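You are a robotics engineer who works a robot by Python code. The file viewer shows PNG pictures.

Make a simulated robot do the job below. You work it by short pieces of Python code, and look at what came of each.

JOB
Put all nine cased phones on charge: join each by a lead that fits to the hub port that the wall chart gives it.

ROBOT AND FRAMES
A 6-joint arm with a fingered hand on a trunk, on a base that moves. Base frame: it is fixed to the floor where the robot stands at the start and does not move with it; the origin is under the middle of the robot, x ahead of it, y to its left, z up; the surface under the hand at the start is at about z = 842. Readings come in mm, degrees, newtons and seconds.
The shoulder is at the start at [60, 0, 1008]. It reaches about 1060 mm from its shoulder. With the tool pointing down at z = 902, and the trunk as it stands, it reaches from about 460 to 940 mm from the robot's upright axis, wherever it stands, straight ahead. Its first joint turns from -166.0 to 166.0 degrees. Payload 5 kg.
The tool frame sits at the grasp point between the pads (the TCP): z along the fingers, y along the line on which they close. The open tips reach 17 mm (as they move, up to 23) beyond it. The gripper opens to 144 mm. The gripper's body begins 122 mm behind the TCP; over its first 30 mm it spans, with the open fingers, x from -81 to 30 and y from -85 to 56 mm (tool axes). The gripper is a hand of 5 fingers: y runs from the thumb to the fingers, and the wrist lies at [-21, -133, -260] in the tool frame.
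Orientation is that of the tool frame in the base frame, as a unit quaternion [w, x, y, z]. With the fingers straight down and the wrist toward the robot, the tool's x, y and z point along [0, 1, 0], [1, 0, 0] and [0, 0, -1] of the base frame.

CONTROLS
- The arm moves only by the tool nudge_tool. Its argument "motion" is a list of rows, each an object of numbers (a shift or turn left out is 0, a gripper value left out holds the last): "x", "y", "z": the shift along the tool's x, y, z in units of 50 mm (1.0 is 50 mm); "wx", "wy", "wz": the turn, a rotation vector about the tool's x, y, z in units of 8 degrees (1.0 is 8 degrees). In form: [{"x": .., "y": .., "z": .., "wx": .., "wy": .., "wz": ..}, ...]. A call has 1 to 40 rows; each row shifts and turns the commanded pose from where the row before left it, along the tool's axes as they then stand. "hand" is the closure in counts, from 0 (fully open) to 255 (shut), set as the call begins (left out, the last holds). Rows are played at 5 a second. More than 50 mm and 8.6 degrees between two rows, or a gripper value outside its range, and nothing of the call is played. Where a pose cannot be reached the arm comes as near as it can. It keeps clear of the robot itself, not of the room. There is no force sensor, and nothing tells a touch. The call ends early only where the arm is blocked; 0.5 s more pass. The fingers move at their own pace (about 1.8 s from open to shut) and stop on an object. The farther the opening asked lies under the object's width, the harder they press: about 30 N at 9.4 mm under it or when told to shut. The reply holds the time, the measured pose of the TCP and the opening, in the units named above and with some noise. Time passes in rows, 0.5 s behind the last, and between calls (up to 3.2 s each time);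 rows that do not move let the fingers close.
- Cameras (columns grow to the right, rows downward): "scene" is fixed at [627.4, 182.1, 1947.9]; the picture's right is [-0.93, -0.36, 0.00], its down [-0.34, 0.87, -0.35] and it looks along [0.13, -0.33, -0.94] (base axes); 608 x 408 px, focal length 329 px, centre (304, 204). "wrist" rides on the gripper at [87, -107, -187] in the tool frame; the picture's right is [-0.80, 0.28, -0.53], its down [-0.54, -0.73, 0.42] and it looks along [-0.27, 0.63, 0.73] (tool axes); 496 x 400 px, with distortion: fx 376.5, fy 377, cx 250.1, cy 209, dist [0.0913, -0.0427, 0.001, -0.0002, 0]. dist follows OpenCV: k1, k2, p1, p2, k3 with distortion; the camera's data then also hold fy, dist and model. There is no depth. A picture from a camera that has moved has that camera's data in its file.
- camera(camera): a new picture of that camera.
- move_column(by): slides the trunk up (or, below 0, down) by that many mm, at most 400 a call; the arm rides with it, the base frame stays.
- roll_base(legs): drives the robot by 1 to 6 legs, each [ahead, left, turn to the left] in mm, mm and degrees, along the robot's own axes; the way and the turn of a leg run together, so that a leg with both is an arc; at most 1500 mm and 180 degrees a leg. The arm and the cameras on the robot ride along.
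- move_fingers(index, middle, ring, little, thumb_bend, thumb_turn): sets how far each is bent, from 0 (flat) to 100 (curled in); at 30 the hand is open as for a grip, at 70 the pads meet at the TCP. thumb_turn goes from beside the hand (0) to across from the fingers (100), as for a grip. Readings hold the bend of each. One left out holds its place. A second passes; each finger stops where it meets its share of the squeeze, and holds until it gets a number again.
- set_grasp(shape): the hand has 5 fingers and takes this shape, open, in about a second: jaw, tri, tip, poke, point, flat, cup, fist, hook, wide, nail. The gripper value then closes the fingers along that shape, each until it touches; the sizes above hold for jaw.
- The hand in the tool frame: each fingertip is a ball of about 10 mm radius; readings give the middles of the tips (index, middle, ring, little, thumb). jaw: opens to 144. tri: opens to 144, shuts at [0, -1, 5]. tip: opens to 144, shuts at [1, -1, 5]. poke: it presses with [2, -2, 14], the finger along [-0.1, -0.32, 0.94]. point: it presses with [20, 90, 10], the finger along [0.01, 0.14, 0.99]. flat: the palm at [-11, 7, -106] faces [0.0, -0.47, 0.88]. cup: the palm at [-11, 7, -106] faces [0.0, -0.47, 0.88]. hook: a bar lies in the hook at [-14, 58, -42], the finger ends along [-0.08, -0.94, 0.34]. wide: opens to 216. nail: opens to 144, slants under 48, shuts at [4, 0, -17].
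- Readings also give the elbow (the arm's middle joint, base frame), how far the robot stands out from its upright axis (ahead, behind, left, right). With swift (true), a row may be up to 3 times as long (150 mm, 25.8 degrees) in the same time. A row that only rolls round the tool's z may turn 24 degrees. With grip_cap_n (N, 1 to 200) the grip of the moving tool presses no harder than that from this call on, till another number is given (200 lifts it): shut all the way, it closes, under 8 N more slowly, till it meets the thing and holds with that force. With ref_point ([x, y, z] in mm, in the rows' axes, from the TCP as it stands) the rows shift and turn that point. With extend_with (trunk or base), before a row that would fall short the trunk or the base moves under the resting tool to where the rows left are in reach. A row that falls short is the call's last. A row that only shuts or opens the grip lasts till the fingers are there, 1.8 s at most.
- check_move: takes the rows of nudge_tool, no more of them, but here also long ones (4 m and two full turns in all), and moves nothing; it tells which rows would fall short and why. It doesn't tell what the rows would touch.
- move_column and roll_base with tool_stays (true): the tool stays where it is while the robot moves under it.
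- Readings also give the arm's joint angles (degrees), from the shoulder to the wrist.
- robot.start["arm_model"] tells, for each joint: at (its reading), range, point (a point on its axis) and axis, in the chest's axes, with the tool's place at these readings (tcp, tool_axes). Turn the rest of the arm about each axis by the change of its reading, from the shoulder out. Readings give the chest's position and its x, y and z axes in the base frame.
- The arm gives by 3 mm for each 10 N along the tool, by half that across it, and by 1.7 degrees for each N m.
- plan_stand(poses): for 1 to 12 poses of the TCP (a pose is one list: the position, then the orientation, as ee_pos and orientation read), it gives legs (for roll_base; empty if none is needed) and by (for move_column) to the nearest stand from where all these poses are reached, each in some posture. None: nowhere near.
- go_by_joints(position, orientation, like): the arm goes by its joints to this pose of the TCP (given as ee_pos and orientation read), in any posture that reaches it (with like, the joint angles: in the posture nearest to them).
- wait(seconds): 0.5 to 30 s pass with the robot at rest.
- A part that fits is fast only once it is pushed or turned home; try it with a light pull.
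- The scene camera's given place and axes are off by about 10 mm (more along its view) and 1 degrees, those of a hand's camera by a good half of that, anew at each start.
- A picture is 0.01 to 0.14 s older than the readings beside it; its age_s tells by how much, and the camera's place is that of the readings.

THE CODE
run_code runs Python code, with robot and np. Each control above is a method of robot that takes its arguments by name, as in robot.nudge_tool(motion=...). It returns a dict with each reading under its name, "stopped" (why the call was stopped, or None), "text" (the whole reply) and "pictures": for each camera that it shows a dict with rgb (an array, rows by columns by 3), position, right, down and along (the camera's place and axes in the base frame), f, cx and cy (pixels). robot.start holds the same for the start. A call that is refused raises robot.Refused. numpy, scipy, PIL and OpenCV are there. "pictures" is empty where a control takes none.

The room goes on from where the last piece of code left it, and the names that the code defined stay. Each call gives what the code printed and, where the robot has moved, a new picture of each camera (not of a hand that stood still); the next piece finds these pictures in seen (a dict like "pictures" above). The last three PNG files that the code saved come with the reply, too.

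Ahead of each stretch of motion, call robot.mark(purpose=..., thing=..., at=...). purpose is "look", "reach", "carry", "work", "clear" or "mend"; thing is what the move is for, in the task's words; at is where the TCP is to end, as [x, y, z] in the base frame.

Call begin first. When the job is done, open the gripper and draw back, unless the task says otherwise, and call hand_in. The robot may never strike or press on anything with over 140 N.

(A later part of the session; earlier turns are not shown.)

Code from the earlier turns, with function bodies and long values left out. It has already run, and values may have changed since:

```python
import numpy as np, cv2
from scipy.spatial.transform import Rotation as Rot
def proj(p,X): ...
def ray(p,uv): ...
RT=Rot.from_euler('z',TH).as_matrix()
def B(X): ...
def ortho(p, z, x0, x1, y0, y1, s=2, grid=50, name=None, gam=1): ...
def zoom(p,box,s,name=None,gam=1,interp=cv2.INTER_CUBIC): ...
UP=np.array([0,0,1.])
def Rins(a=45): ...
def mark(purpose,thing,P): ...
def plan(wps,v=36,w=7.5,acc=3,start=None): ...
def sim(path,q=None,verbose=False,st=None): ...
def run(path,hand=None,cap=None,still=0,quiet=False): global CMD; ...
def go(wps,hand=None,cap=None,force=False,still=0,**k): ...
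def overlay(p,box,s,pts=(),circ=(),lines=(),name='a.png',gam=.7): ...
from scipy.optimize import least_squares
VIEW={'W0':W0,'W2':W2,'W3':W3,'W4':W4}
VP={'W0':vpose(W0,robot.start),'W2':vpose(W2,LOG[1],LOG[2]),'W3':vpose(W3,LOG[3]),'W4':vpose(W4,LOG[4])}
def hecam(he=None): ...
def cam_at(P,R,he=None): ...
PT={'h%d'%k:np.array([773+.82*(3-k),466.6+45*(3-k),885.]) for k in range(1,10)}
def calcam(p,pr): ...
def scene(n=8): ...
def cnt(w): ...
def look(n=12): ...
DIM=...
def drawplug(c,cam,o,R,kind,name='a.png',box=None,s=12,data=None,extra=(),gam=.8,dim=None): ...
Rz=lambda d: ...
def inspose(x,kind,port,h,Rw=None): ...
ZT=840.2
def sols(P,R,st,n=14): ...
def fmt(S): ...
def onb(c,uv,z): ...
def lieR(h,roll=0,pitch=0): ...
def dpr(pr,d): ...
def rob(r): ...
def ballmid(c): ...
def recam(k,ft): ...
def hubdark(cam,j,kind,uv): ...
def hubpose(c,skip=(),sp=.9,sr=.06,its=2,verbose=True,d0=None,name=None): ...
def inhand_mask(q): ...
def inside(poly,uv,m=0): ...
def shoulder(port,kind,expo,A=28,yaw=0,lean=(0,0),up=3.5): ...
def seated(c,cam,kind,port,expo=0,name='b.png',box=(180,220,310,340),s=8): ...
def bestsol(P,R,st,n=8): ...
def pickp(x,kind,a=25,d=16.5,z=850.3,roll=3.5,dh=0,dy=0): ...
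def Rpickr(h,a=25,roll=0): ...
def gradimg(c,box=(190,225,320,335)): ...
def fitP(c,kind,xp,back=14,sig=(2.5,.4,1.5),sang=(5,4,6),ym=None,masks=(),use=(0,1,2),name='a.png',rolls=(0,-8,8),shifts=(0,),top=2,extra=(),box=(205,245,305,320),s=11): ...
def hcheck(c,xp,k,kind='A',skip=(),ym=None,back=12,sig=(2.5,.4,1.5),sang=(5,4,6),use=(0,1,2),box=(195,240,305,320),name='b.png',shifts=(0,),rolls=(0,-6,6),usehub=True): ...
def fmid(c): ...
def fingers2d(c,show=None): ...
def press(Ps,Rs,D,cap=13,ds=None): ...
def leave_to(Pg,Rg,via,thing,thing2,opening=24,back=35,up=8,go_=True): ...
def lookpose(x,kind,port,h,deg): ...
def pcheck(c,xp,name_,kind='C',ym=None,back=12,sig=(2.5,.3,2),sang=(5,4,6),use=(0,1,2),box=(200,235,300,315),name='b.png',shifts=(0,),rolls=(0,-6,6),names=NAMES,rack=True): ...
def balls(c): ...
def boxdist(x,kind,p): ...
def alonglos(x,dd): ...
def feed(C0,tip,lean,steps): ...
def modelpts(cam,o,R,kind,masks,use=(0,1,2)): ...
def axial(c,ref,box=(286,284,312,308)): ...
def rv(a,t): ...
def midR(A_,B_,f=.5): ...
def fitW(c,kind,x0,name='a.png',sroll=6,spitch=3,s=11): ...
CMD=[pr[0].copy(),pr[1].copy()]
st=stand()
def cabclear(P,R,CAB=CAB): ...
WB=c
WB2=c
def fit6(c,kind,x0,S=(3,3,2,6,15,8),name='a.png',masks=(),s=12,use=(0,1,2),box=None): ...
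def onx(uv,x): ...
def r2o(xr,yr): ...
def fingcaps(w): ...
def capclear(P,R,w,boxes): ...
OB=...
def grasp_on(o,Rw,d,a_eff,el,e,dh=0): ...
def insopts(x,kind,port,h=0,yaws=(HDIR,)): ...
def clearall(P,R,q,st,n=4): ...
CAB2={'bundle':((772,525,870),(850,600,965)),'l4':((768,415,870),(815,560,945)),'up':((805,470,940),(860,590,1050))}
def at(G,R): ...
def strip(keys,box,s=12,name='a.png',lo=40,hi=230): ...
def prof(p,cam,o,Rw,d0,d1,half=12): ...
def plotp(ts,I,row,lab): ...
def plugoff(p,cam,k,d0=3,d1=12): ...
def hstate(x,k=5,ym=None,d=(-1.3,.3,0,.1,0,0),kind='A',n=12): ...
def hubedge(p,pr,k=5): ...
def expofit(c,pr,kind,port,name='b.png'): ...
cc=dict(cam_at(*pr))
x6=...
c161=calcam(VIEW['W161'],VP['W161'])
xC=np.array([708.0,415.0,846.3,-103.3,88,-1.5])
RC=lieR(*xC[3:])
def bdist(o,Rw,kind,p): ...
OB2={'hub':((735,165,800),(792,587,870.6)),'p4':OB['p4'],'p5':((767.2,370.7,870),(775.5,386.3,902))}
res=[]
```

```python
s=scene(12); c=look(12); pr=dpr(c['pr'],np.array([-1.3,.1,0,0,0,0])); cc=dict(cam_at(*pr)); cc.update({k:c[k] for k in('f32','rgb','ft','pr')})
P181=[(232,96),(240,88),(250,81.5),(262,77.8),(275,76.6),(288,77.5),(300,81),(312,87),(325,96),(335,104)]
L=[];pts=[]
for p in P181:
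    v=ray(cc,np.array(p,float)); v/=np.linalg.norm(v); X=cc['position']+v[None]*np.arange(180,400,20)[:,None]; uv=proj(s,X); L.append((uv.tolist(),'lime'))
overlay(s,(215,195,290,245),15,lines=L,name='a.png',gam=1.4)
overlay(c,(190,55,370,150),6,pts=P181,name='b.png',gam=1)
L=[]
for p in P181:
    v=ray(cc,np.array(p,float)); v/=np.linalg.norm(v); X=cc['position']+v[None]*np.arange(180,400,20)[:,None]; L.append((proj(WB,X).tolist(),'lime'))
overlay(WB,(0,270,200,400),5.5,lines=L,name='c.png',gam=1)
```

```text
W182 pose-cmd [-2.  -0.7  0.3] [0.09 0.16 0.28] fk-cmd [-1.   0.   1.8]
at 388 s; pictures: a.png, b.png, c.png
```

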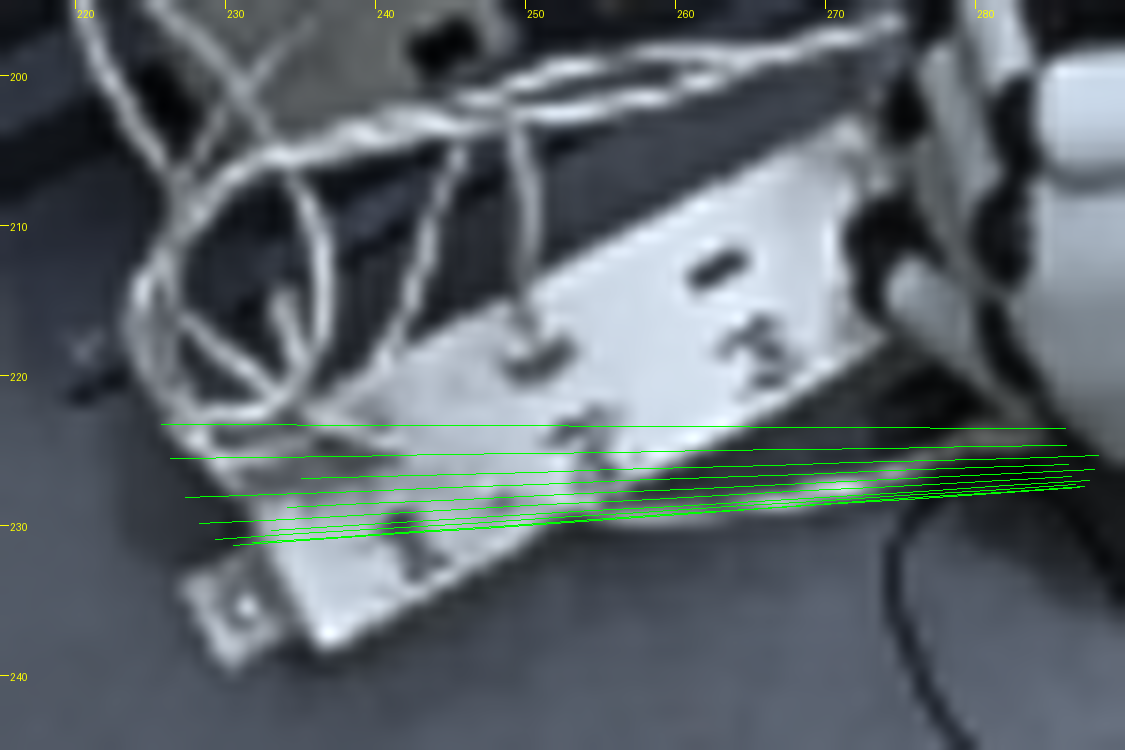

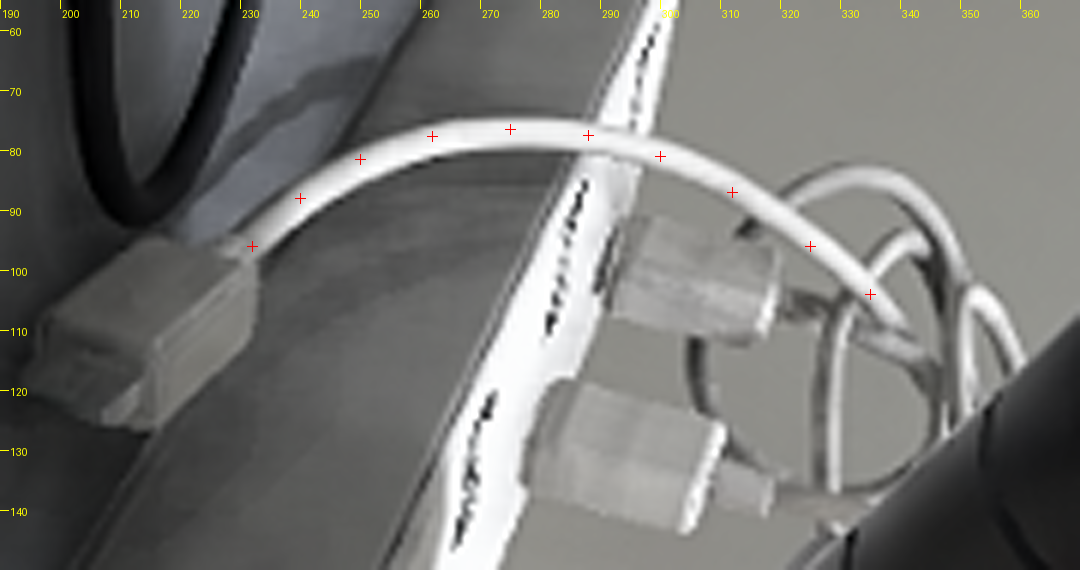

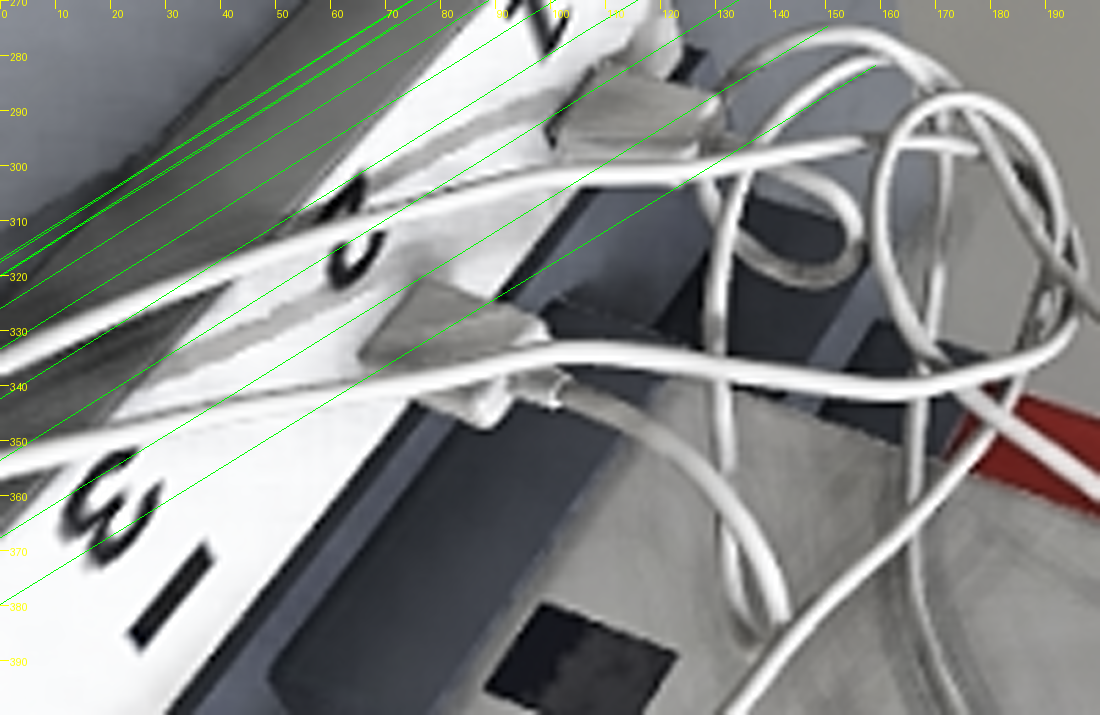

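```python
c174=cam_at(*dpr(VP['W174'],np.array([-1.3,.3,0,.1,0,0]))); c174['f32']=VIEW['W174']['f32']; c174['rgb']=VIEW['W174']['rgb']
overlay(c174,(190,35,370,140),6,name='b.png',gam=1)
```

```text
at 388 s; pictures: b.png
```

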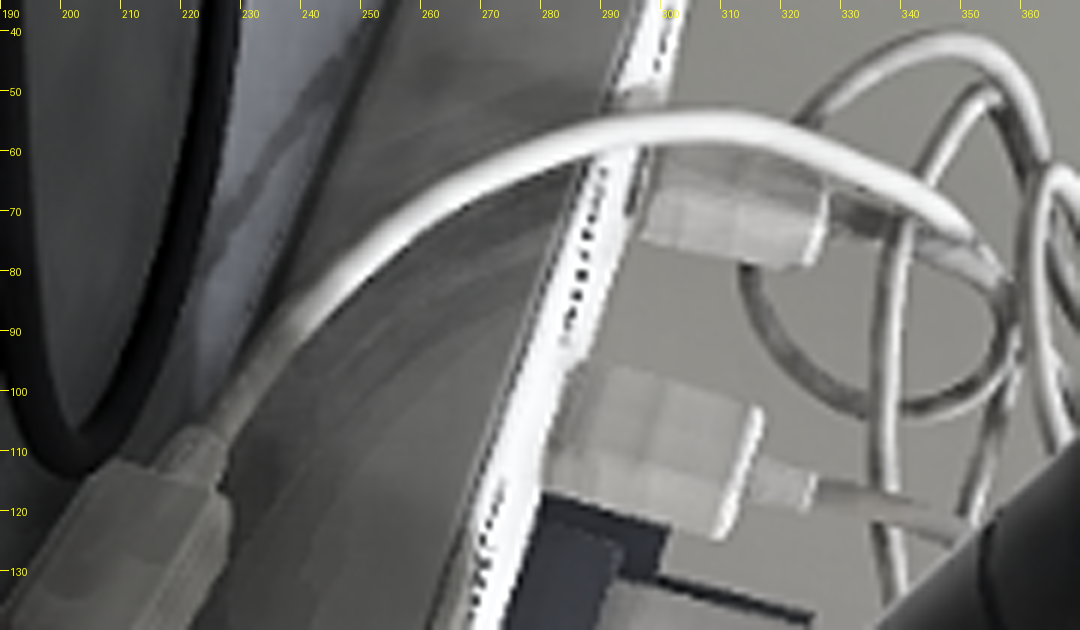

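```python
P174=[(224.5,108),(232,96.5),(242,86),(254,75),(268,65.5),(282,59.5),(296,56.3),(310,55.8),(324,59),(338,65),(350,73)]
PS=[(278,226),(271,227.6),(263,229.3),(255,229.5),(248,228),(241,224.5)]
from math import comb
def bez(Cp,n=80):
    t_=np.linspace(0,1,n)[:,None]; N=len(Cp)-1; return sum(comb(N,i)*t_**i*(1-t_)**(N-i)*Cp[i] for i in range(N+1))
def pdist(poly,pts):
    a=poly[:-1]; d=np.diff(poly,axis=0); out=[]
    for p in np.array(pts,float):
        t_=np.clip(((p-a)*d).sum(1)/(d*d).sum(1),0,1); v=p-a-d*t_[:,None]; i=np.argmin((v*v).sum(1)); out.append(np.linalg.norm(v[i])*np.sign(d[i,0]*v[i,1]-d[i,1]*v[i,0]))
    return np.array(out)
b0=xC[:3]-RC[:,0]*31; C0=np.array([b0,[722,475,850],[735,510,870],[755,545,900],[785,575,925]],float)
def res(z):
    Cp=C0+z.reshape(-1,3); X=B(bez(Cp))
    return np.r_[pdist(proj(cc,X),P181)/.5,pdist(proj(c174,X),P174)/.5,pdist(proj(s,X),PS)/.5,z[:3]/1.5,z[3:]/25]
r_=least_squares(res,np.zeros(15)); CORD=bez(C0+r_.x.reshape(-1,3)); print(np.abs(r_.fun[:27]).max().round(1)); L_=np.r_[0,np.cumsum(np.linalg.norm(np.diff(CORD,axis=0),axis=1))]
for i in range(0,80,6): 
    d=CORD[i+1]-CORD[i]; print(round(L_[i]),CORD[i].round(1),'head',np.degrees(np.arctan2(d[1],d[0])).round(),'slope',np.degrees(np.arcsin(d[2]/np.linalg.norm(d))).round())
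```

```text
2.3
0 [715.4 444.7 847.5] head 90.0 slope 5.0
11 [715.8 455.8 848.9] head 85.0 slope 10.0
23 [717.2 466.9 851.2] head 80.0 slope 13.0
34 [719.4 478.  854.2] head 76.0 slope 16.0
46 [722.5 489.1 857.7] head 72.0 slope 19.0
59 [726.4 500.  861.8] head 68.0 slope 21.0
71 [731.  510.7 866.5] head 65.0 slope 23.0
84 [736.3 521.1 871.6] head 61.0 slope 25.0
97 [742.3 531.1 877.4] head 56.0 slope 28.0
110 [749.2 540.6 883.9] head 52.0 slope 31.0
124 [756.7 549.5 891.3] head 46.0 slope 35.0
139 [765.1 557.4 899.8] head 40.0 slope 39.0
154 [774.4 564.3 909.6] head 32.0 slope 43.0
170 [784.7 570.  921.2] head 24.0 slope 47.0
at 388 s; pictures: none, as the robot has not moved
```

```python
def Rpush(a,yaw,roll): return Rz(yaw)@Rot.from_euler('x',roll,degrees=True).as_matrix()@Rins(a)
wP=28; THB=np.array([2.8,-20.8-(wP-20)/2,-17.8])
def cordclear(P,R,w,pts):
    out=[]
    for i,(a,b,r) in enumerate(fingcaps(w)):
        p=P+(np.array(a)+np.linspace(0,1,9)[:,None]*(np.array(b)-a))@R.T
        out.append((round(float(np.linalg.norm(p[:,None]-pts[None],axis=2).min()-r-2.2),1),i))
    return sorted(out)[:2]
OB3=dict(OB2,bench=OB['bench'])
for a,yaw,rl in ((50,10,8),(50,12,10),(55,12,10),(55,15,8),(60,15,8)):
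    R=Rpush(a,yaw,rl); print(a,yaw,rl)
    for Gt in ((722.5,414,851.6),(688,420,851.6),(680,445,851.4),(675,505,851.4)):
        P=np.array(Gt)-R@THB; S=[x for x in sols(P,R,st,8) if x[0][5]<0]
        print('   ',capclear(P,R,wP,OB3),cordclear(P,R,wP,CORD),round(bdist(xC[:3],RC,'C',Gt),1),fmt(S),'cam',(P+R@hecam()['position']).round(0))
```

```text
50 10 8
    [(-1.9, 1, 'hub'), (0.4, 0, 'bench'), (1.1, 0, 'hub')] [(-5.7, 2), (8.7, 3)] 10.9 [52, 41, 114, -75, -66, 0] m33 c26knuc cam [576. 298. 906.]
    [(0.4, 0, 'bench'), (2.0, 1, 'bench'), (6.3, 2, 'bench')] [(23.9, 0), (25.5, 2)] 17.5 [52, 38, 120, -73, -66, -5] m27 c26knuc cam [542. 304. 906.]
    [(0.2, 0, 'bench'), (1.8, 1, 'bench'), (6.1, 2, 'bench')] [(22.4, 0), (31.9, 1)] 31.0 [49, 37, 122, -69, -64, -7] m25 c26knuc cam [534. 329. 906.]
    [(0.2, 0, 'bench'), (1.8, 1, 'bench'), (6.1, 2, 'bench')] [(26.2, 1), (29.2, 0)] 75.9 [41, 36, 124, -62, -61, -10] m23 c26knuc cam [529. 389. 906.]
50 12 10
    [(-3.1, 1, 'hub'), (-0.1, 0, 'hub'), (0.4, 0, 'bench')] [(-3.5, 2), (11.7, 3)] 10.9 [53, 43, 112, -76, -69, 2] m35 c29knuc cam [581. 291. 903.]
    [(0.4, 0, 'bench'), (0.9, 1, 'bench'), (8.0, 2, 'bench')] [(23.9, 0), (27.3, 2)] 17.5 [53, 40, 118, -75, -69, -2] m29 c29knuc cam [546. 297. 903.]
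    [(0.2, 0, 'bench'), (0.7, 1, 'bench'), (7.8, 2, 'bench')] [(22.4, 0), (30.9, 1)] 31.0 [50, 39, 121, -71, -68, -4] m26 c28knuc cam [538. 322. 903.]
    [(0.2, 0, 'bench'), (0.7, 1, 'bench'), (7.8, 2, 'bench')] [(25.0, 1), (28.0, 0)] 75.9 [42, 38, 123, -64, -65, -7] m24 c28knuc cam [533. 382. 903.]
55 12 10
    [(-3.9, 1, 'hub'), (-0.9, 0, 'hub'), (0.4, 0, 'bench')] [(-3.4, 2), (11.7, 3)] 10.9 [52, 43, 109, -82, -68, 11] m38 c30curl cam [587. 290. 917.]
    [(0.4, 0, 'bench'), (1.3, 1, 'bench'), (7.9, 2, 'bench')] [(23.9, 0), (27.5, 2)] 17.5 [53, 39, 115, -81, -68, 6] m32 c30knuc cam [553. 296. 917.]
    [(0.2, 0, 'bench'), (1.1, 1, 'bench'), (7.7, 2, 'bench')] [(22.4, 0), (30.4, 1)] 31.0 [50, 38, 118, -78, -66, 4] m29 c30knuc cam [545. 321. 917.]
    [(0.2, 0, 'bench'), (1.1, 1, 'bench'), (7.7, 2, 'bench')] [(24.2, 1), (27.2, 0)] 75.9 [42, 37, 120, -71, -63, 2] m27 c30knuc cam [540. 381. 917.]
55 15 8
    [(-5.5, 1, 'hub'), (-2.5, 0, 'hub'), (0.4, 0, 'bench')] [(-3.2, 2), (12.9, 3)] 10.9 [52, 42, 108, -86, -68, 11] m39 c28knuc cam [593. 285. 920.]
    [(0.4, 0, 'bench'), (2.4, 1, 'bench'), (6.2, 2, 'bench')] [(23.9, 0), (29.1, 5)] 17.5 [52, 39, 114, -84, -67, 6] m33 c28knuc cam [559. 291. 920.]
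    [(0.2, 0, 'bench'), (2.2, 1, 'bench'), (6.0, 2, 'bench')] [(22.2, 0), (29.2, 1)] 31.0 [49, 38, 117, -81, -66, 5] m30 c27knuc cam [551. 316. 920.]
    [(0.2, 0, 'bench'), (2.2, 1, 'bench'), (6.0, 2, 'bench')] [(22.8, 1), (25.8, 0)] 75.9 [42, 37, 119, -75, -62, 2] m28 c27knuc cam [546. 376. 920.]
60 15 8
    [(-6.3, 1, 'hub'), (-3.3, 0, 'hub'), (0.4, 0, 'bench')] [(-3.1, 2), (12.8, 3)] 10.9 [51, 43, 105, -91, -68, 20] m42 c26curl cam [601. 285. 934.]
    [(0.4, 0, 'bench'), (2.8, 1, 'bench'), (6.2, 2, 'bench')] [(23.9, 0), (27.0, 5)] 17.5 [51, 40, 112, -90, -67, 15] m35 c29knuc cam [567. 291. 934.]
    [(0.2, 0, 'bench'), (2.6, 1, 'bench'), (6.0, 2, 'bench')] [(22.1, 0), (28.6, 1)] 31.0 [48, 38, 114, -87, -65, 14] m33 c29knuc cam [559. 316. 934.]
    [(0.2, 0, 'bench'), (2.6, 1, 'bench'), (6.0, 2, 'bench')] [(22.1, 1), (25.1, 0)] 75.9 [41, 37, 116, -82, -61, 12] m31 c29knuc cam [554. 376. 934.]
at 388 s; pictures: none, as the robot has not moved
```

```python
Rp=Rpush(50,10,10); thumbat=lambda G,R=Rp:(np.array(G,float)-R@THB,R)
Pw=CMD[0]-CMD[1][:,2]*30+UP*8
mark('clear','lead 3 hub plug',Pw); run([tuple(CMD)],hand=cnt(19))
p1=plan([(Pw,CMD[1]),thumbat((700,425,895),midR(CMD[1],Rp,.8)),thumbat((683,444,862)),thumbat((682,446,851.4))],v=22,w=6); ok,q=sim(p1); assert ok
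print([cordclear(p,r,wP,CORD)[0][0] for p,r in p1],[capclear(p,r,wP,OB2)[0][0] for p,r in p1])
run(p1[:3]); mark('mend','black lead lying against lead 3 phone plug',thumbat((675,505,851.4))[0]); run(p1[3:],hand=cnt(wP))
c=look(8); zoom(c,(0,0,496,400),2,'a.png',gam=.7)
go([thumbat((680,470,851.2)),thumbat((672,508,851.2))],v=16)
c=look(8); zoom(c,(0,0,496,400),2,'b.png',gam=.7)
```

```text
TCP [787.6 378.2 893.7] t=389.6 stopped=None gripper_width=18.0 bend=[73.0, 100.0, 100.0, 100.0, 49.0, 100.0] joint angles=[55.3, 38.6, 0.0, 118.9, -51.1, -68.3, -30.5]
   meas-cmd [-2.3 -2.3  0.1] [0.29 0.18 0.17]
  sim: rows 11 err 0.0 jump 7 margin 23 q5 66..68 clear 28 ('knuckle', 'table') q [ 50.  38.   0. 121. -69. -67.  -5.]
[57.8, 65.1, 68.9, 64.4, 55.7, 48.9, 42.3, 34.0, 25.4, 21.4, 20.4] [-2.3, 8.7, 24.2, 30.2, 34.0, 31.9, 31.2, 32.7, 35.9, 38.1, 38.6]
TCP [757.4 382.7 914.5] t=390.8 stopped=None gripper_width=19.6 bend=[73.0, 94.0, 97.0, 97.0, 50.0, 100.0] joint angles=[56.2, 32.8, 0.0, 124.4, -53.6, -67.9, -28.5]
   meas-cmd [-0.5  1.8 -0.9] [-0.13 -0.01 -0.13]
TCP [691.1 472.5 844.6] t=392.9 stopped=None gripper_width=28.6 bend=[71.0, 93.0, 95.0, 96.0, 48.0, 100.0] joint angles=[49.8, 38.0, 0.0, 121.2, -69.5, -66.5, -4.5]
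   meas-cmd [ 0.3 -1.9  0.5] [-0.08  0.16 -0.01]
W183 pose-cmd [-0.3 -2.4  1.3] [-0.11  0.18 -0.02] fk-cmd [ 0.4 -1.8  1.5]
  sim: rows 6 err 0.0 jump 2 margin 23 q5 64..66 clear 28 ('knuckle', 'table') q [ 41.  37.   0. 124. -61. -64.  -8.]
TCP [678.6 536.3 844.6] t=394.5 stopped=None gripper_width=29.3 bend=[71.0, 93.0, 95.0, 96.0, 48.0, 100.0] joint angles=[41.4, 36.4, 0.0, 124.5, -61.3, -63.0, -8.2]
   meas-cmd [-2.1 -0.1  0.7] [-0.47  0.14 -0.  ]
W184 pose-cmd [-1.9 -1.   0.9] [-0.44  0.16 -0.03] fk-cmd [-0.1 -1.3  2.4]
at 395 s; pictures: scene, wrist, a.png, b.png
```

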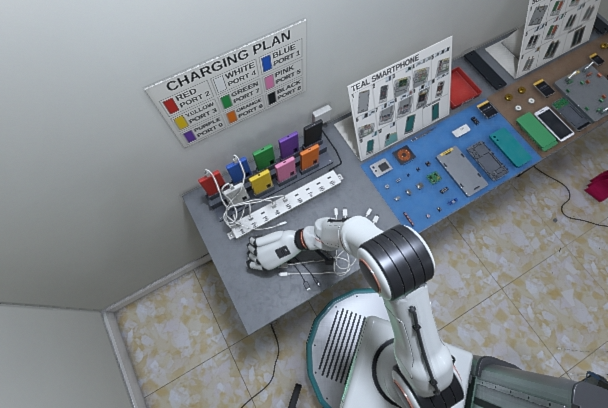

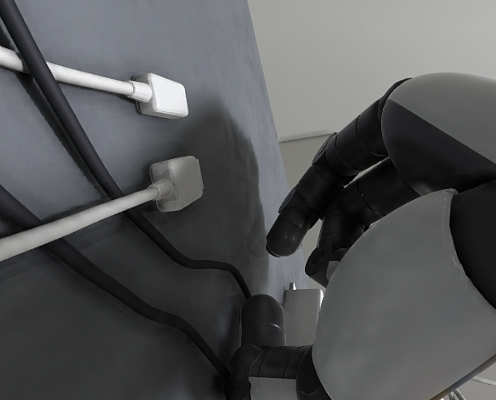

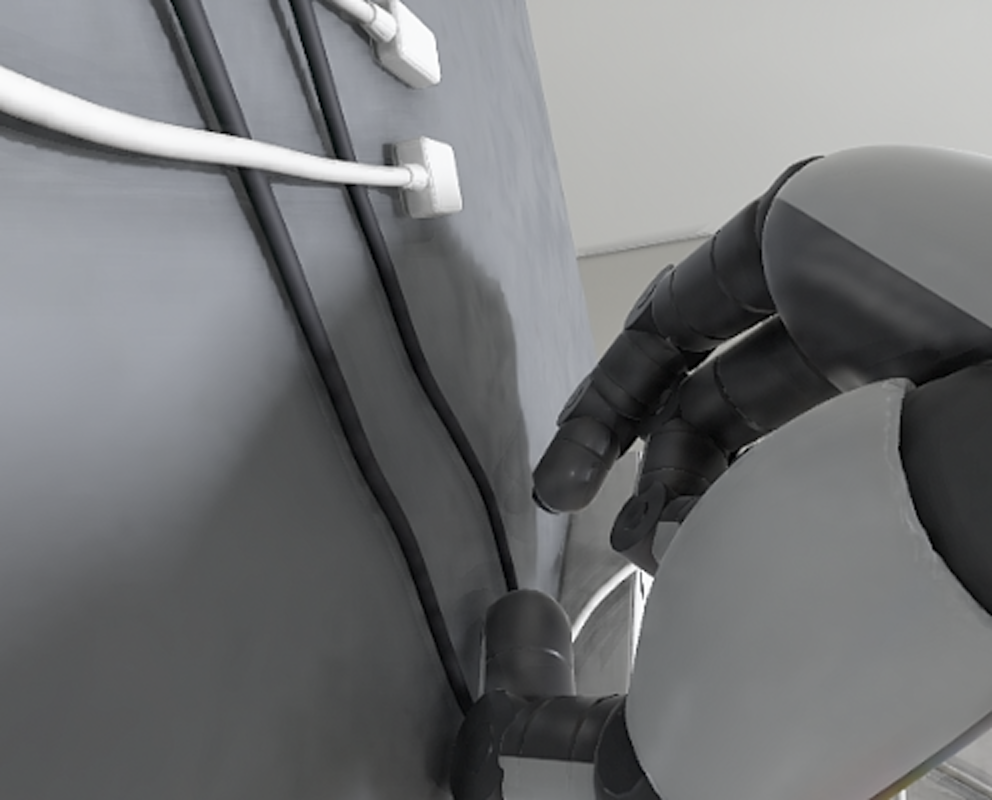

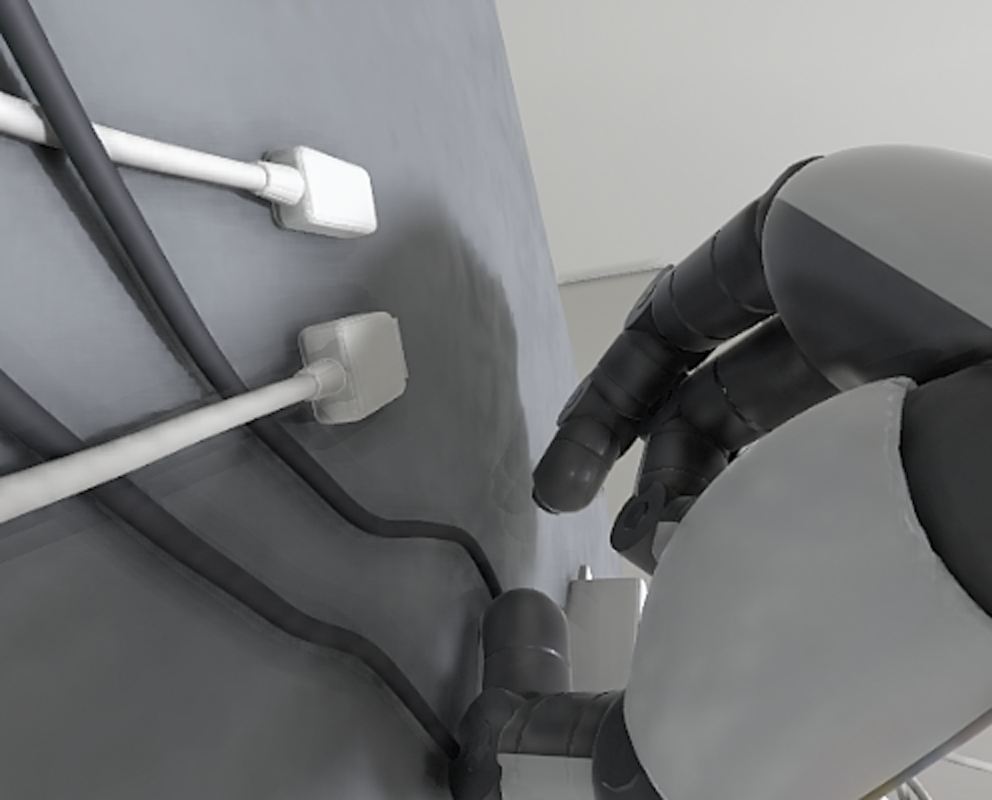

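```python
mark('mend','lead 3 phone plug',thumbat((720.5,408.5,851.5))[0])
go([thumbat((672,503,862)),thumbat((685,460,880)),thumbat((712,415,880)),thumbat((720.8,408.5,868))],v=20)
c=look(12); zoom(c,(0,0,496,400),2,'b.png',gam=.7); s=scene(8); ortho(s,ZT+5,560,820,330,620,s=3.5,name='c.png',gam=.8)
pr=hubpose(c,skip=('p1','p2','p4','p5')); print((pr[0]+pr[1]@np.array(c['ft'][4])).round(1),(pr[0]+pr[1]@np.array(c['ft'][0])).round(1))
cam=cam_at(*pr); drawplug(c,cam,B(xC[:3]),RT@RC,'C','a.png',s=8,box=(170,250,290,360),gam=.7)
```

```text
sim: rows 9 err 0.0 jump 3 margin 22 q5 64..69 clear 34 ('knuckle', 'table') q [ 53.  40.   0. 113. -76. -69.   3.]
TCP [728.2 437.2 861.8] t=396.9 stopped=None gripper_width=28.9 bend=[71.0, 93.0, 95.0, 96.0, 48.0, 100.0] joint angles=[53.2, 39.4, 0.0, 113.4, -76.1, -68.5, 3.7]
   meas-cmd [-1.4  0.3  1.1] [-0.12  0.26 -0.01]
W185 pose-cmd [-1.8 -0.2  0.3] [-0.1   0.25  0.01] fk-cmd [ 0.4 -0.3  1.7]
  hub pose [0. 0. 0. 0. 0. 0.] +- [0.9 0.9 0.9] []
[718.6 407.2 868.2] [711.8 456.9 874.8]
at 397 s; pictures: scene, wrist, b.png, c.png, a.png
```

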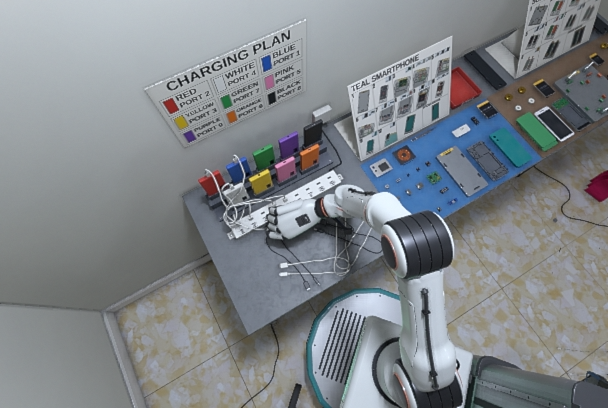

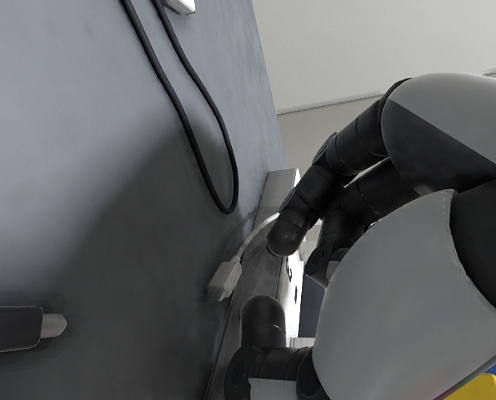

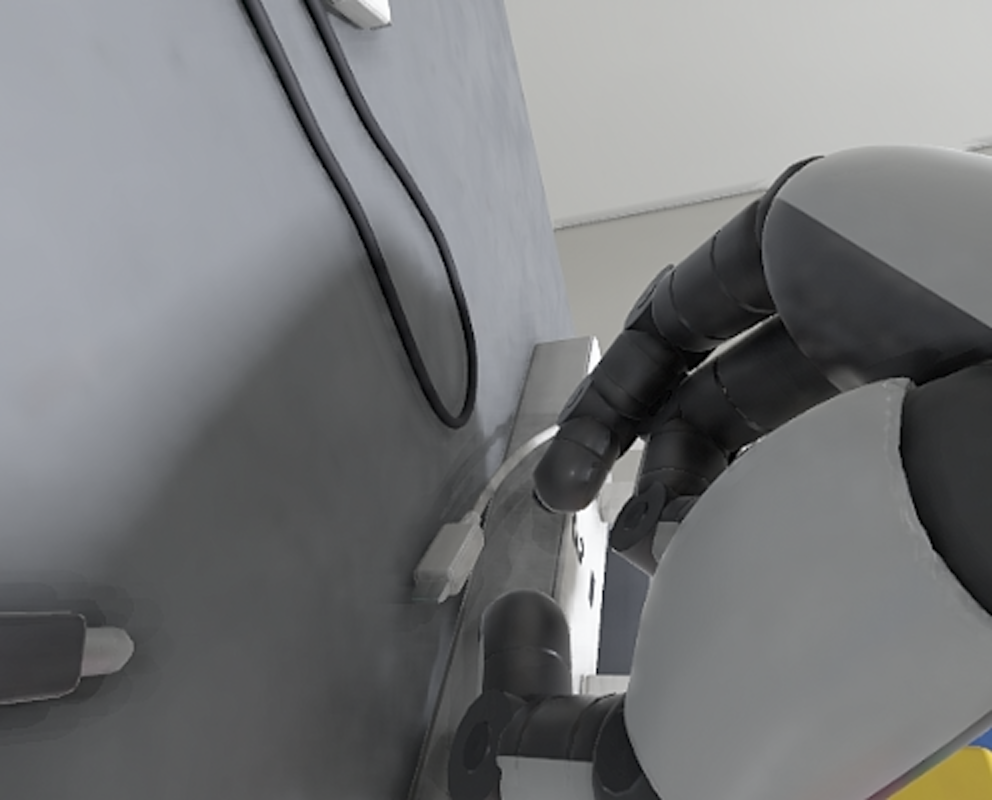

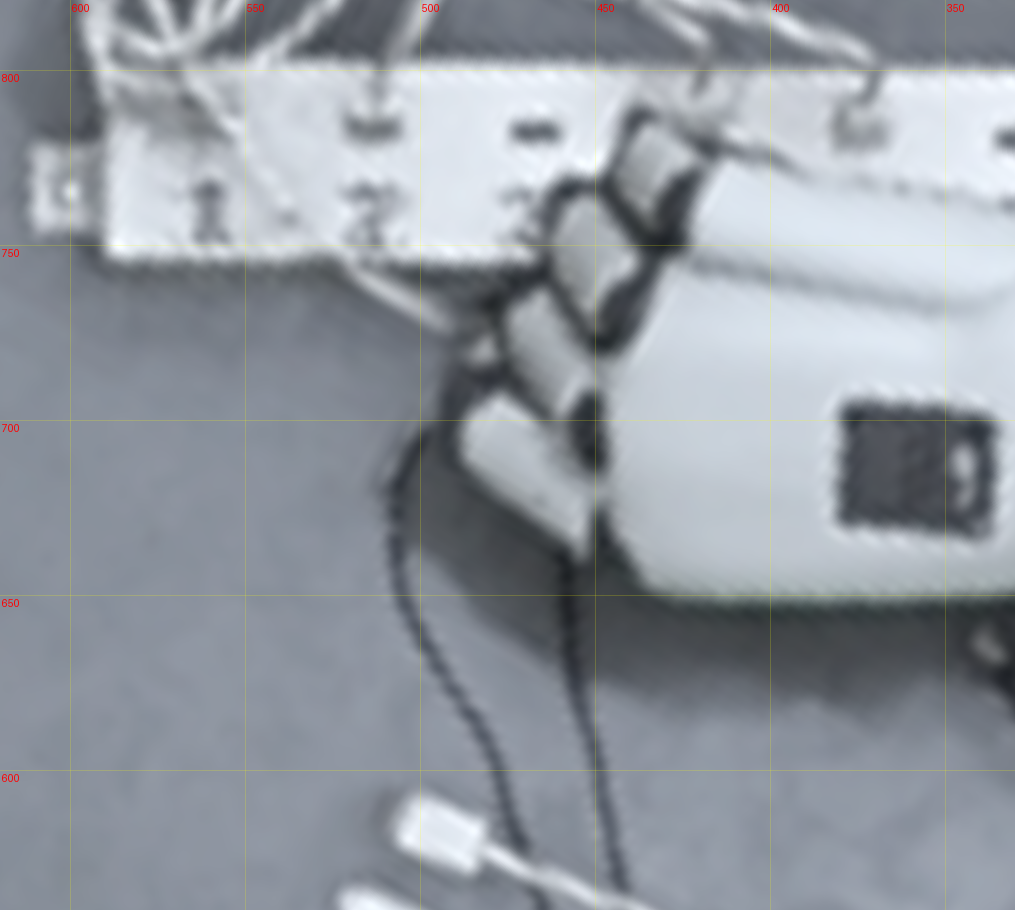

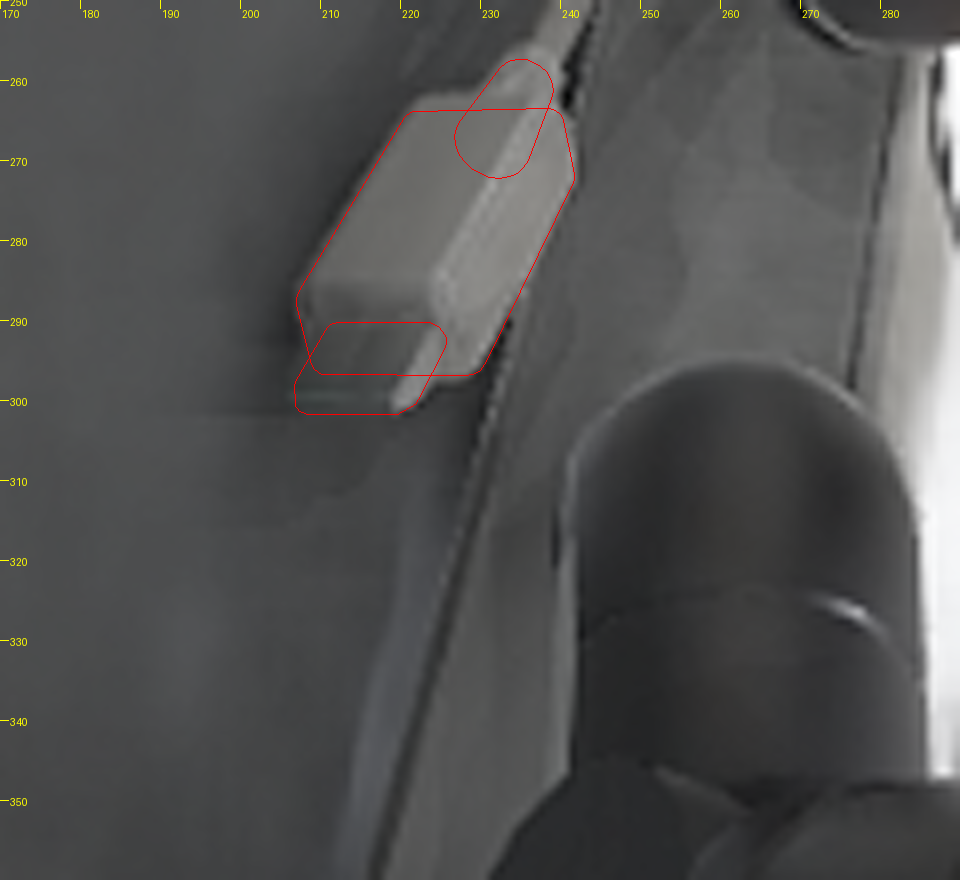

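```python
go([thumbat((722.3,410,858)),thumbat((722.3,410.5,851.3))],v=7)
go([thumbat((712,414.5,851.2)),thumbat((700,420,851.2)),thumbat((689,423,851.2))],v=7)
c=look(12); zoom(c,(0,0,496,400),2,'b.png',gam=.7); zoom(c,(200,220,320,340),8,'a.png',gam=.7)
```

```text
sim: rows 5 err 0.0 jump 1 margin 34 q5 68..68 clear 28 ('knuckle', 'table') q [ 53.  42.   0. 112. -75. -68.   1.]
TCP [729.2 436.6 844.8] t=398.0 stopped=None gripper_width=28.7 bend=[71.0, 93.0, 95.0, 96.0, 48.0, 100.0] joint angles=[52.9, 41.5, 0.0, 112.9, -74.7, -67.8, 1.5]
   meas-cmd [-1.9 -2.3  0.8] [-0.45  0.14 -0.38]
  sim: rows 8 err 0.0 jump 1 margin 28 q5 68..68 clear 28 ('knuckle', 'table') q [ 52.  39.   0. 119. -72. -68.  -3.]
TCP [698.4 451.7 845.8] t=399.9 stopped=None gripper_width=29.7 bend=[71.0, 93.0, 95.0, 96.0, 48.0, 100.0] joint angles=[52.3, 38.8, 0.0, 119.0, -72.4, -67.5, -2.7]
   meas-cmd [0.6 0.2 1.9] [-0.25  0.19  0.05]
W186 pose-cmd [ 0.8 -0.8  2.1] [-0.22  0.19  0.03] fk-cmd [ 1.8 -0.5  2.6]
at 400 s; pictures: scene, wrist, b.png, a.png
```

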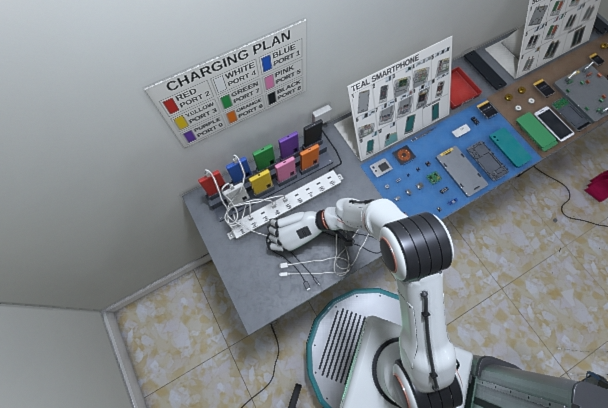

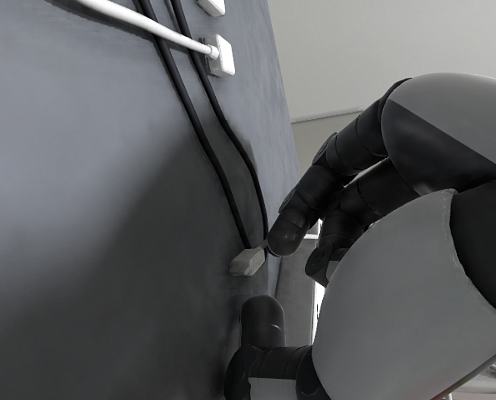

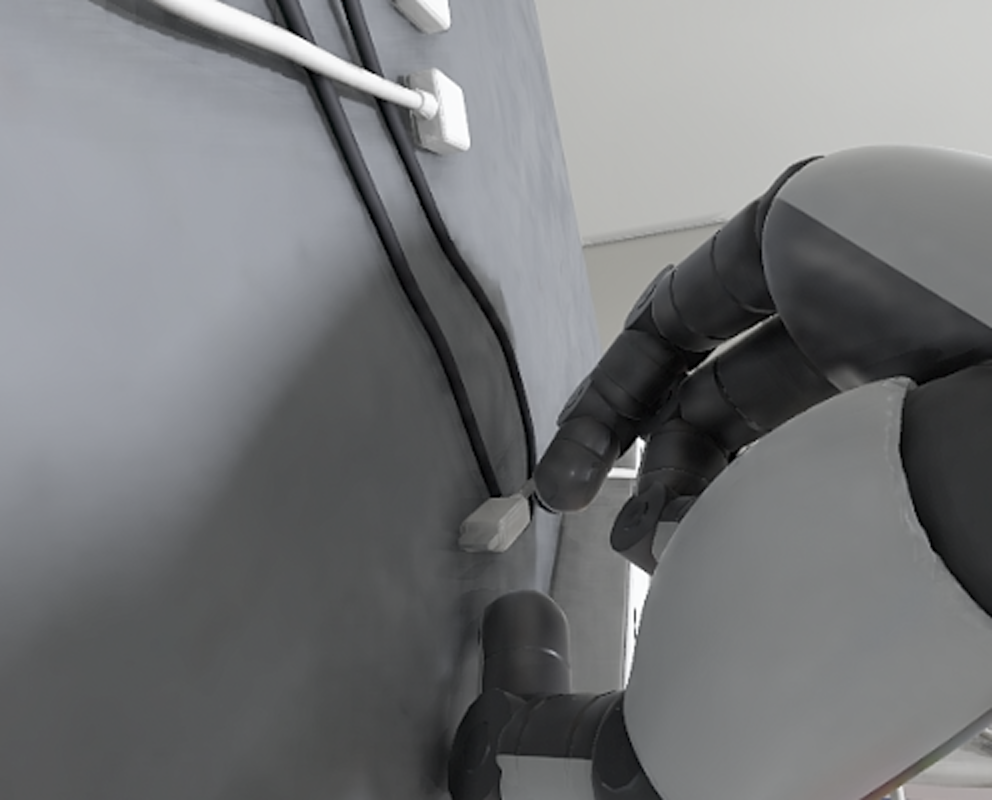

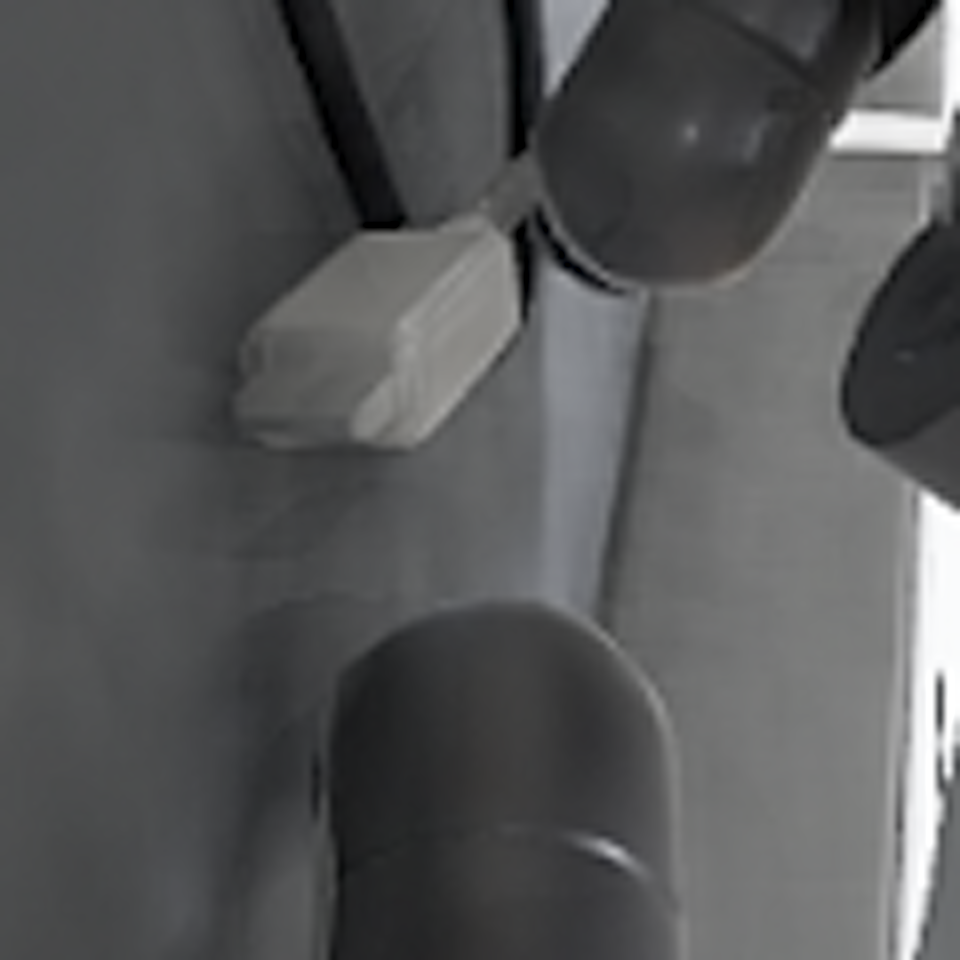

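```python
g0=onb(c,(240.5,268.5),ZT+6); g1=onb(c,(254,255),ZT+6); print(g0,g1)
x7,_,sc=fit6(c,'C',[g0[0],g0[1],846.3,np.degrees(np.arctan2(*(g0-g1)[[1,0]])),88,0],S=(4,4,.6,8,8,3),name='a.png',s=12)
print([b.round(1) for b in ballmid(c)],'L5',[onb(c,uv,ZT+2.2).round(1).tolist() for uv in ((228,185),(238,220),(247,246),(262,200),(265,230),(265,255))])
```

```text
[666.37 432.12 846.2 ] [678.36 454.58 846.2 ]
   6-fit 44.6 [ 666.4  431.1  846.6 -114.8   85.7   -2.4]
[array([682.5, 470.9, 859.8]), array([689.3, 421.2, 853.4])] L5 [[635.2, 460.2, 842.4], [655.9, 458.0, 842.4], [674.7, 458.3, 842.4], [678.6, 509.0, 842.4], [694.9, 497.1, 842.4], [704.0, 482.5, 842.4]]
at 400 s; pictures: a.png
```

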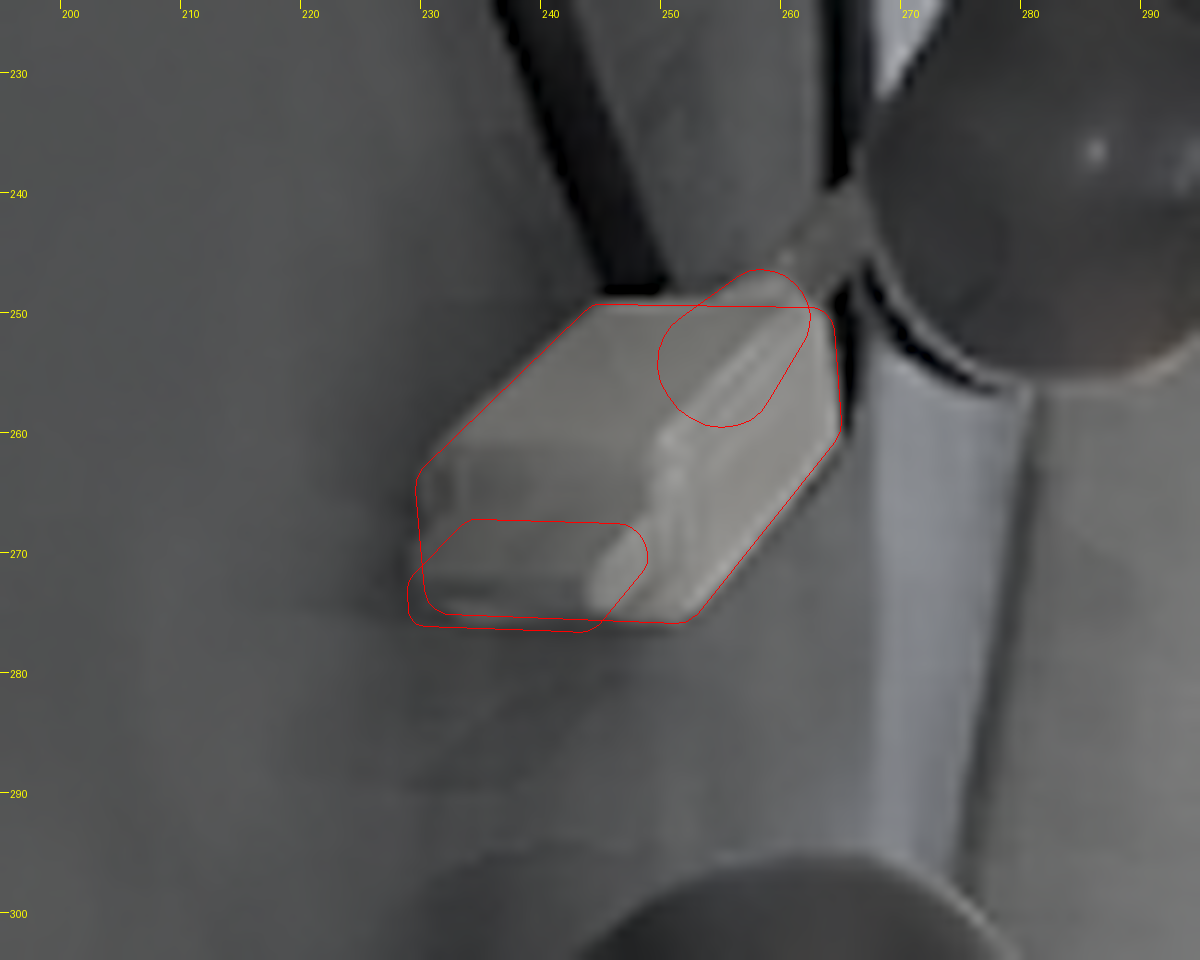

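```python
for a in (5,10,15):
    P,R=pickp([674.5,427.5,-115],'C',a=a,d=16,z=850.2,roll=0,dh=-8); S=[x for x in sols(P,R,st,8) if x[0][5]<0]
    print(a,capclear(P,R,20,OB3),[clearall(P,R,x[0],st,3) for x in S],fmt(S))
    P,R=inspose(np.array([17.5,-2,-8,a,0,-6.]),'C',PT['pink'],-3); S=[x for x in sols(P,R,st,8) if x[0][5]<0]; print('   pink',fmt(S),cabclear(P,R,CAB2))
```

```text
5 [(-7.9, 1, 'hub'), (-2.6, 0, 'hub'), (-1.0, 2, 'bench')] [[(15, ('wr', 'front'), [780.0, 427.0, 1035.0]), (22, ('knuckle', 'table'), [636.0, 473.0, 878.0]), (26, ('curl', 'hub'), [704.0, 505.0, 896.0])]] [35, 57, 70, -129, -104, 65] m35 c15wr
   pink [56, 37, 118, -28, -82, -43] m29 c7knuc (58, 'knuckle', 'l4')
10 [(-8.8, 1, 'hub'), (-3.1, 0, 'hub'), (-0.9, 2, 'bench')] [[(6, ('wr', 'front'), [789.0, 440.0, 1030.0]), (21, ('curl', 'hub'), [706.0, 509.0, 890.0]), (21, ('palm2', 'front'), [765.0, 452.0, 1011.0])]] [34, 60, 66, -130, -109, 72] m34 c6wr
   pink [56, 34, 117, -34, -75, -40] m30 c8knuc (61, 'knuckle', 'l4')
15 [(-10.0, 1, 'hub'), (-3.6, 0, 'hub'), (-0.9, 2, 'bench')] [[(-4, ('wr', 'front'), [797.0, 453.0, 1025.0]), (12, ('palm2', 'front'), [772.0, 463.0, 1006.0]), (16, ('curl', 'hub'), [708.0, 511.0, 884.0])]] [32, 63, 61, -129, -115, 79] m35 c-4wr
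   pink [56, 32, 116, -39, -69, -35] m31 c9knuc (64, 'knuckle', 'l4')
at 400 s; pictures: none, as the robot has not moved
```

```python
go([thumbat((690,423,859)),thumbat((688,434,858))],v=8)
c=look(10); x7,(o7,R7),sc=fit6(c,'C',x7,S=(4,4,.6,8,8,3),name='b.png',s=10); print([b.round(1) for b in ballmid(c)])
```

```text
sim: rows 5 err 0.0 jump 1 margin 27 q5 67..68 clear 30 ('knuckle', 'table') q [ 51.  38.   0. 120. -71. -67.  -3.]
TCP [696.1 459.8 851.2] t=401.3 stopped=None gripper_width=28.8 bend=[71.0, 93.0, 95.0, 96.0, 48.0, 100.0] joint angles=[51.0, 37.7, 0.0, 120.0, -71.5, -67.0, -2.4]
   meas-cmd [-0.7 -2.7  0.5] [-0.11  0.13  0.09]
W187 pose-cmd [-0.2 -2.1  0.9] [-0.1   0.21  0.04] fk-cmd [ 0.4 -0.3  1. ]
   6-fit 26.4 [ 669.6  432.6  846.5 -111.9   92.9   -3.2]
[array([680.6, 480.4, 865.4]), array([687.1, 432.2, 859.1])]
at 401 s; pictures: scene, wrist, b.png
```

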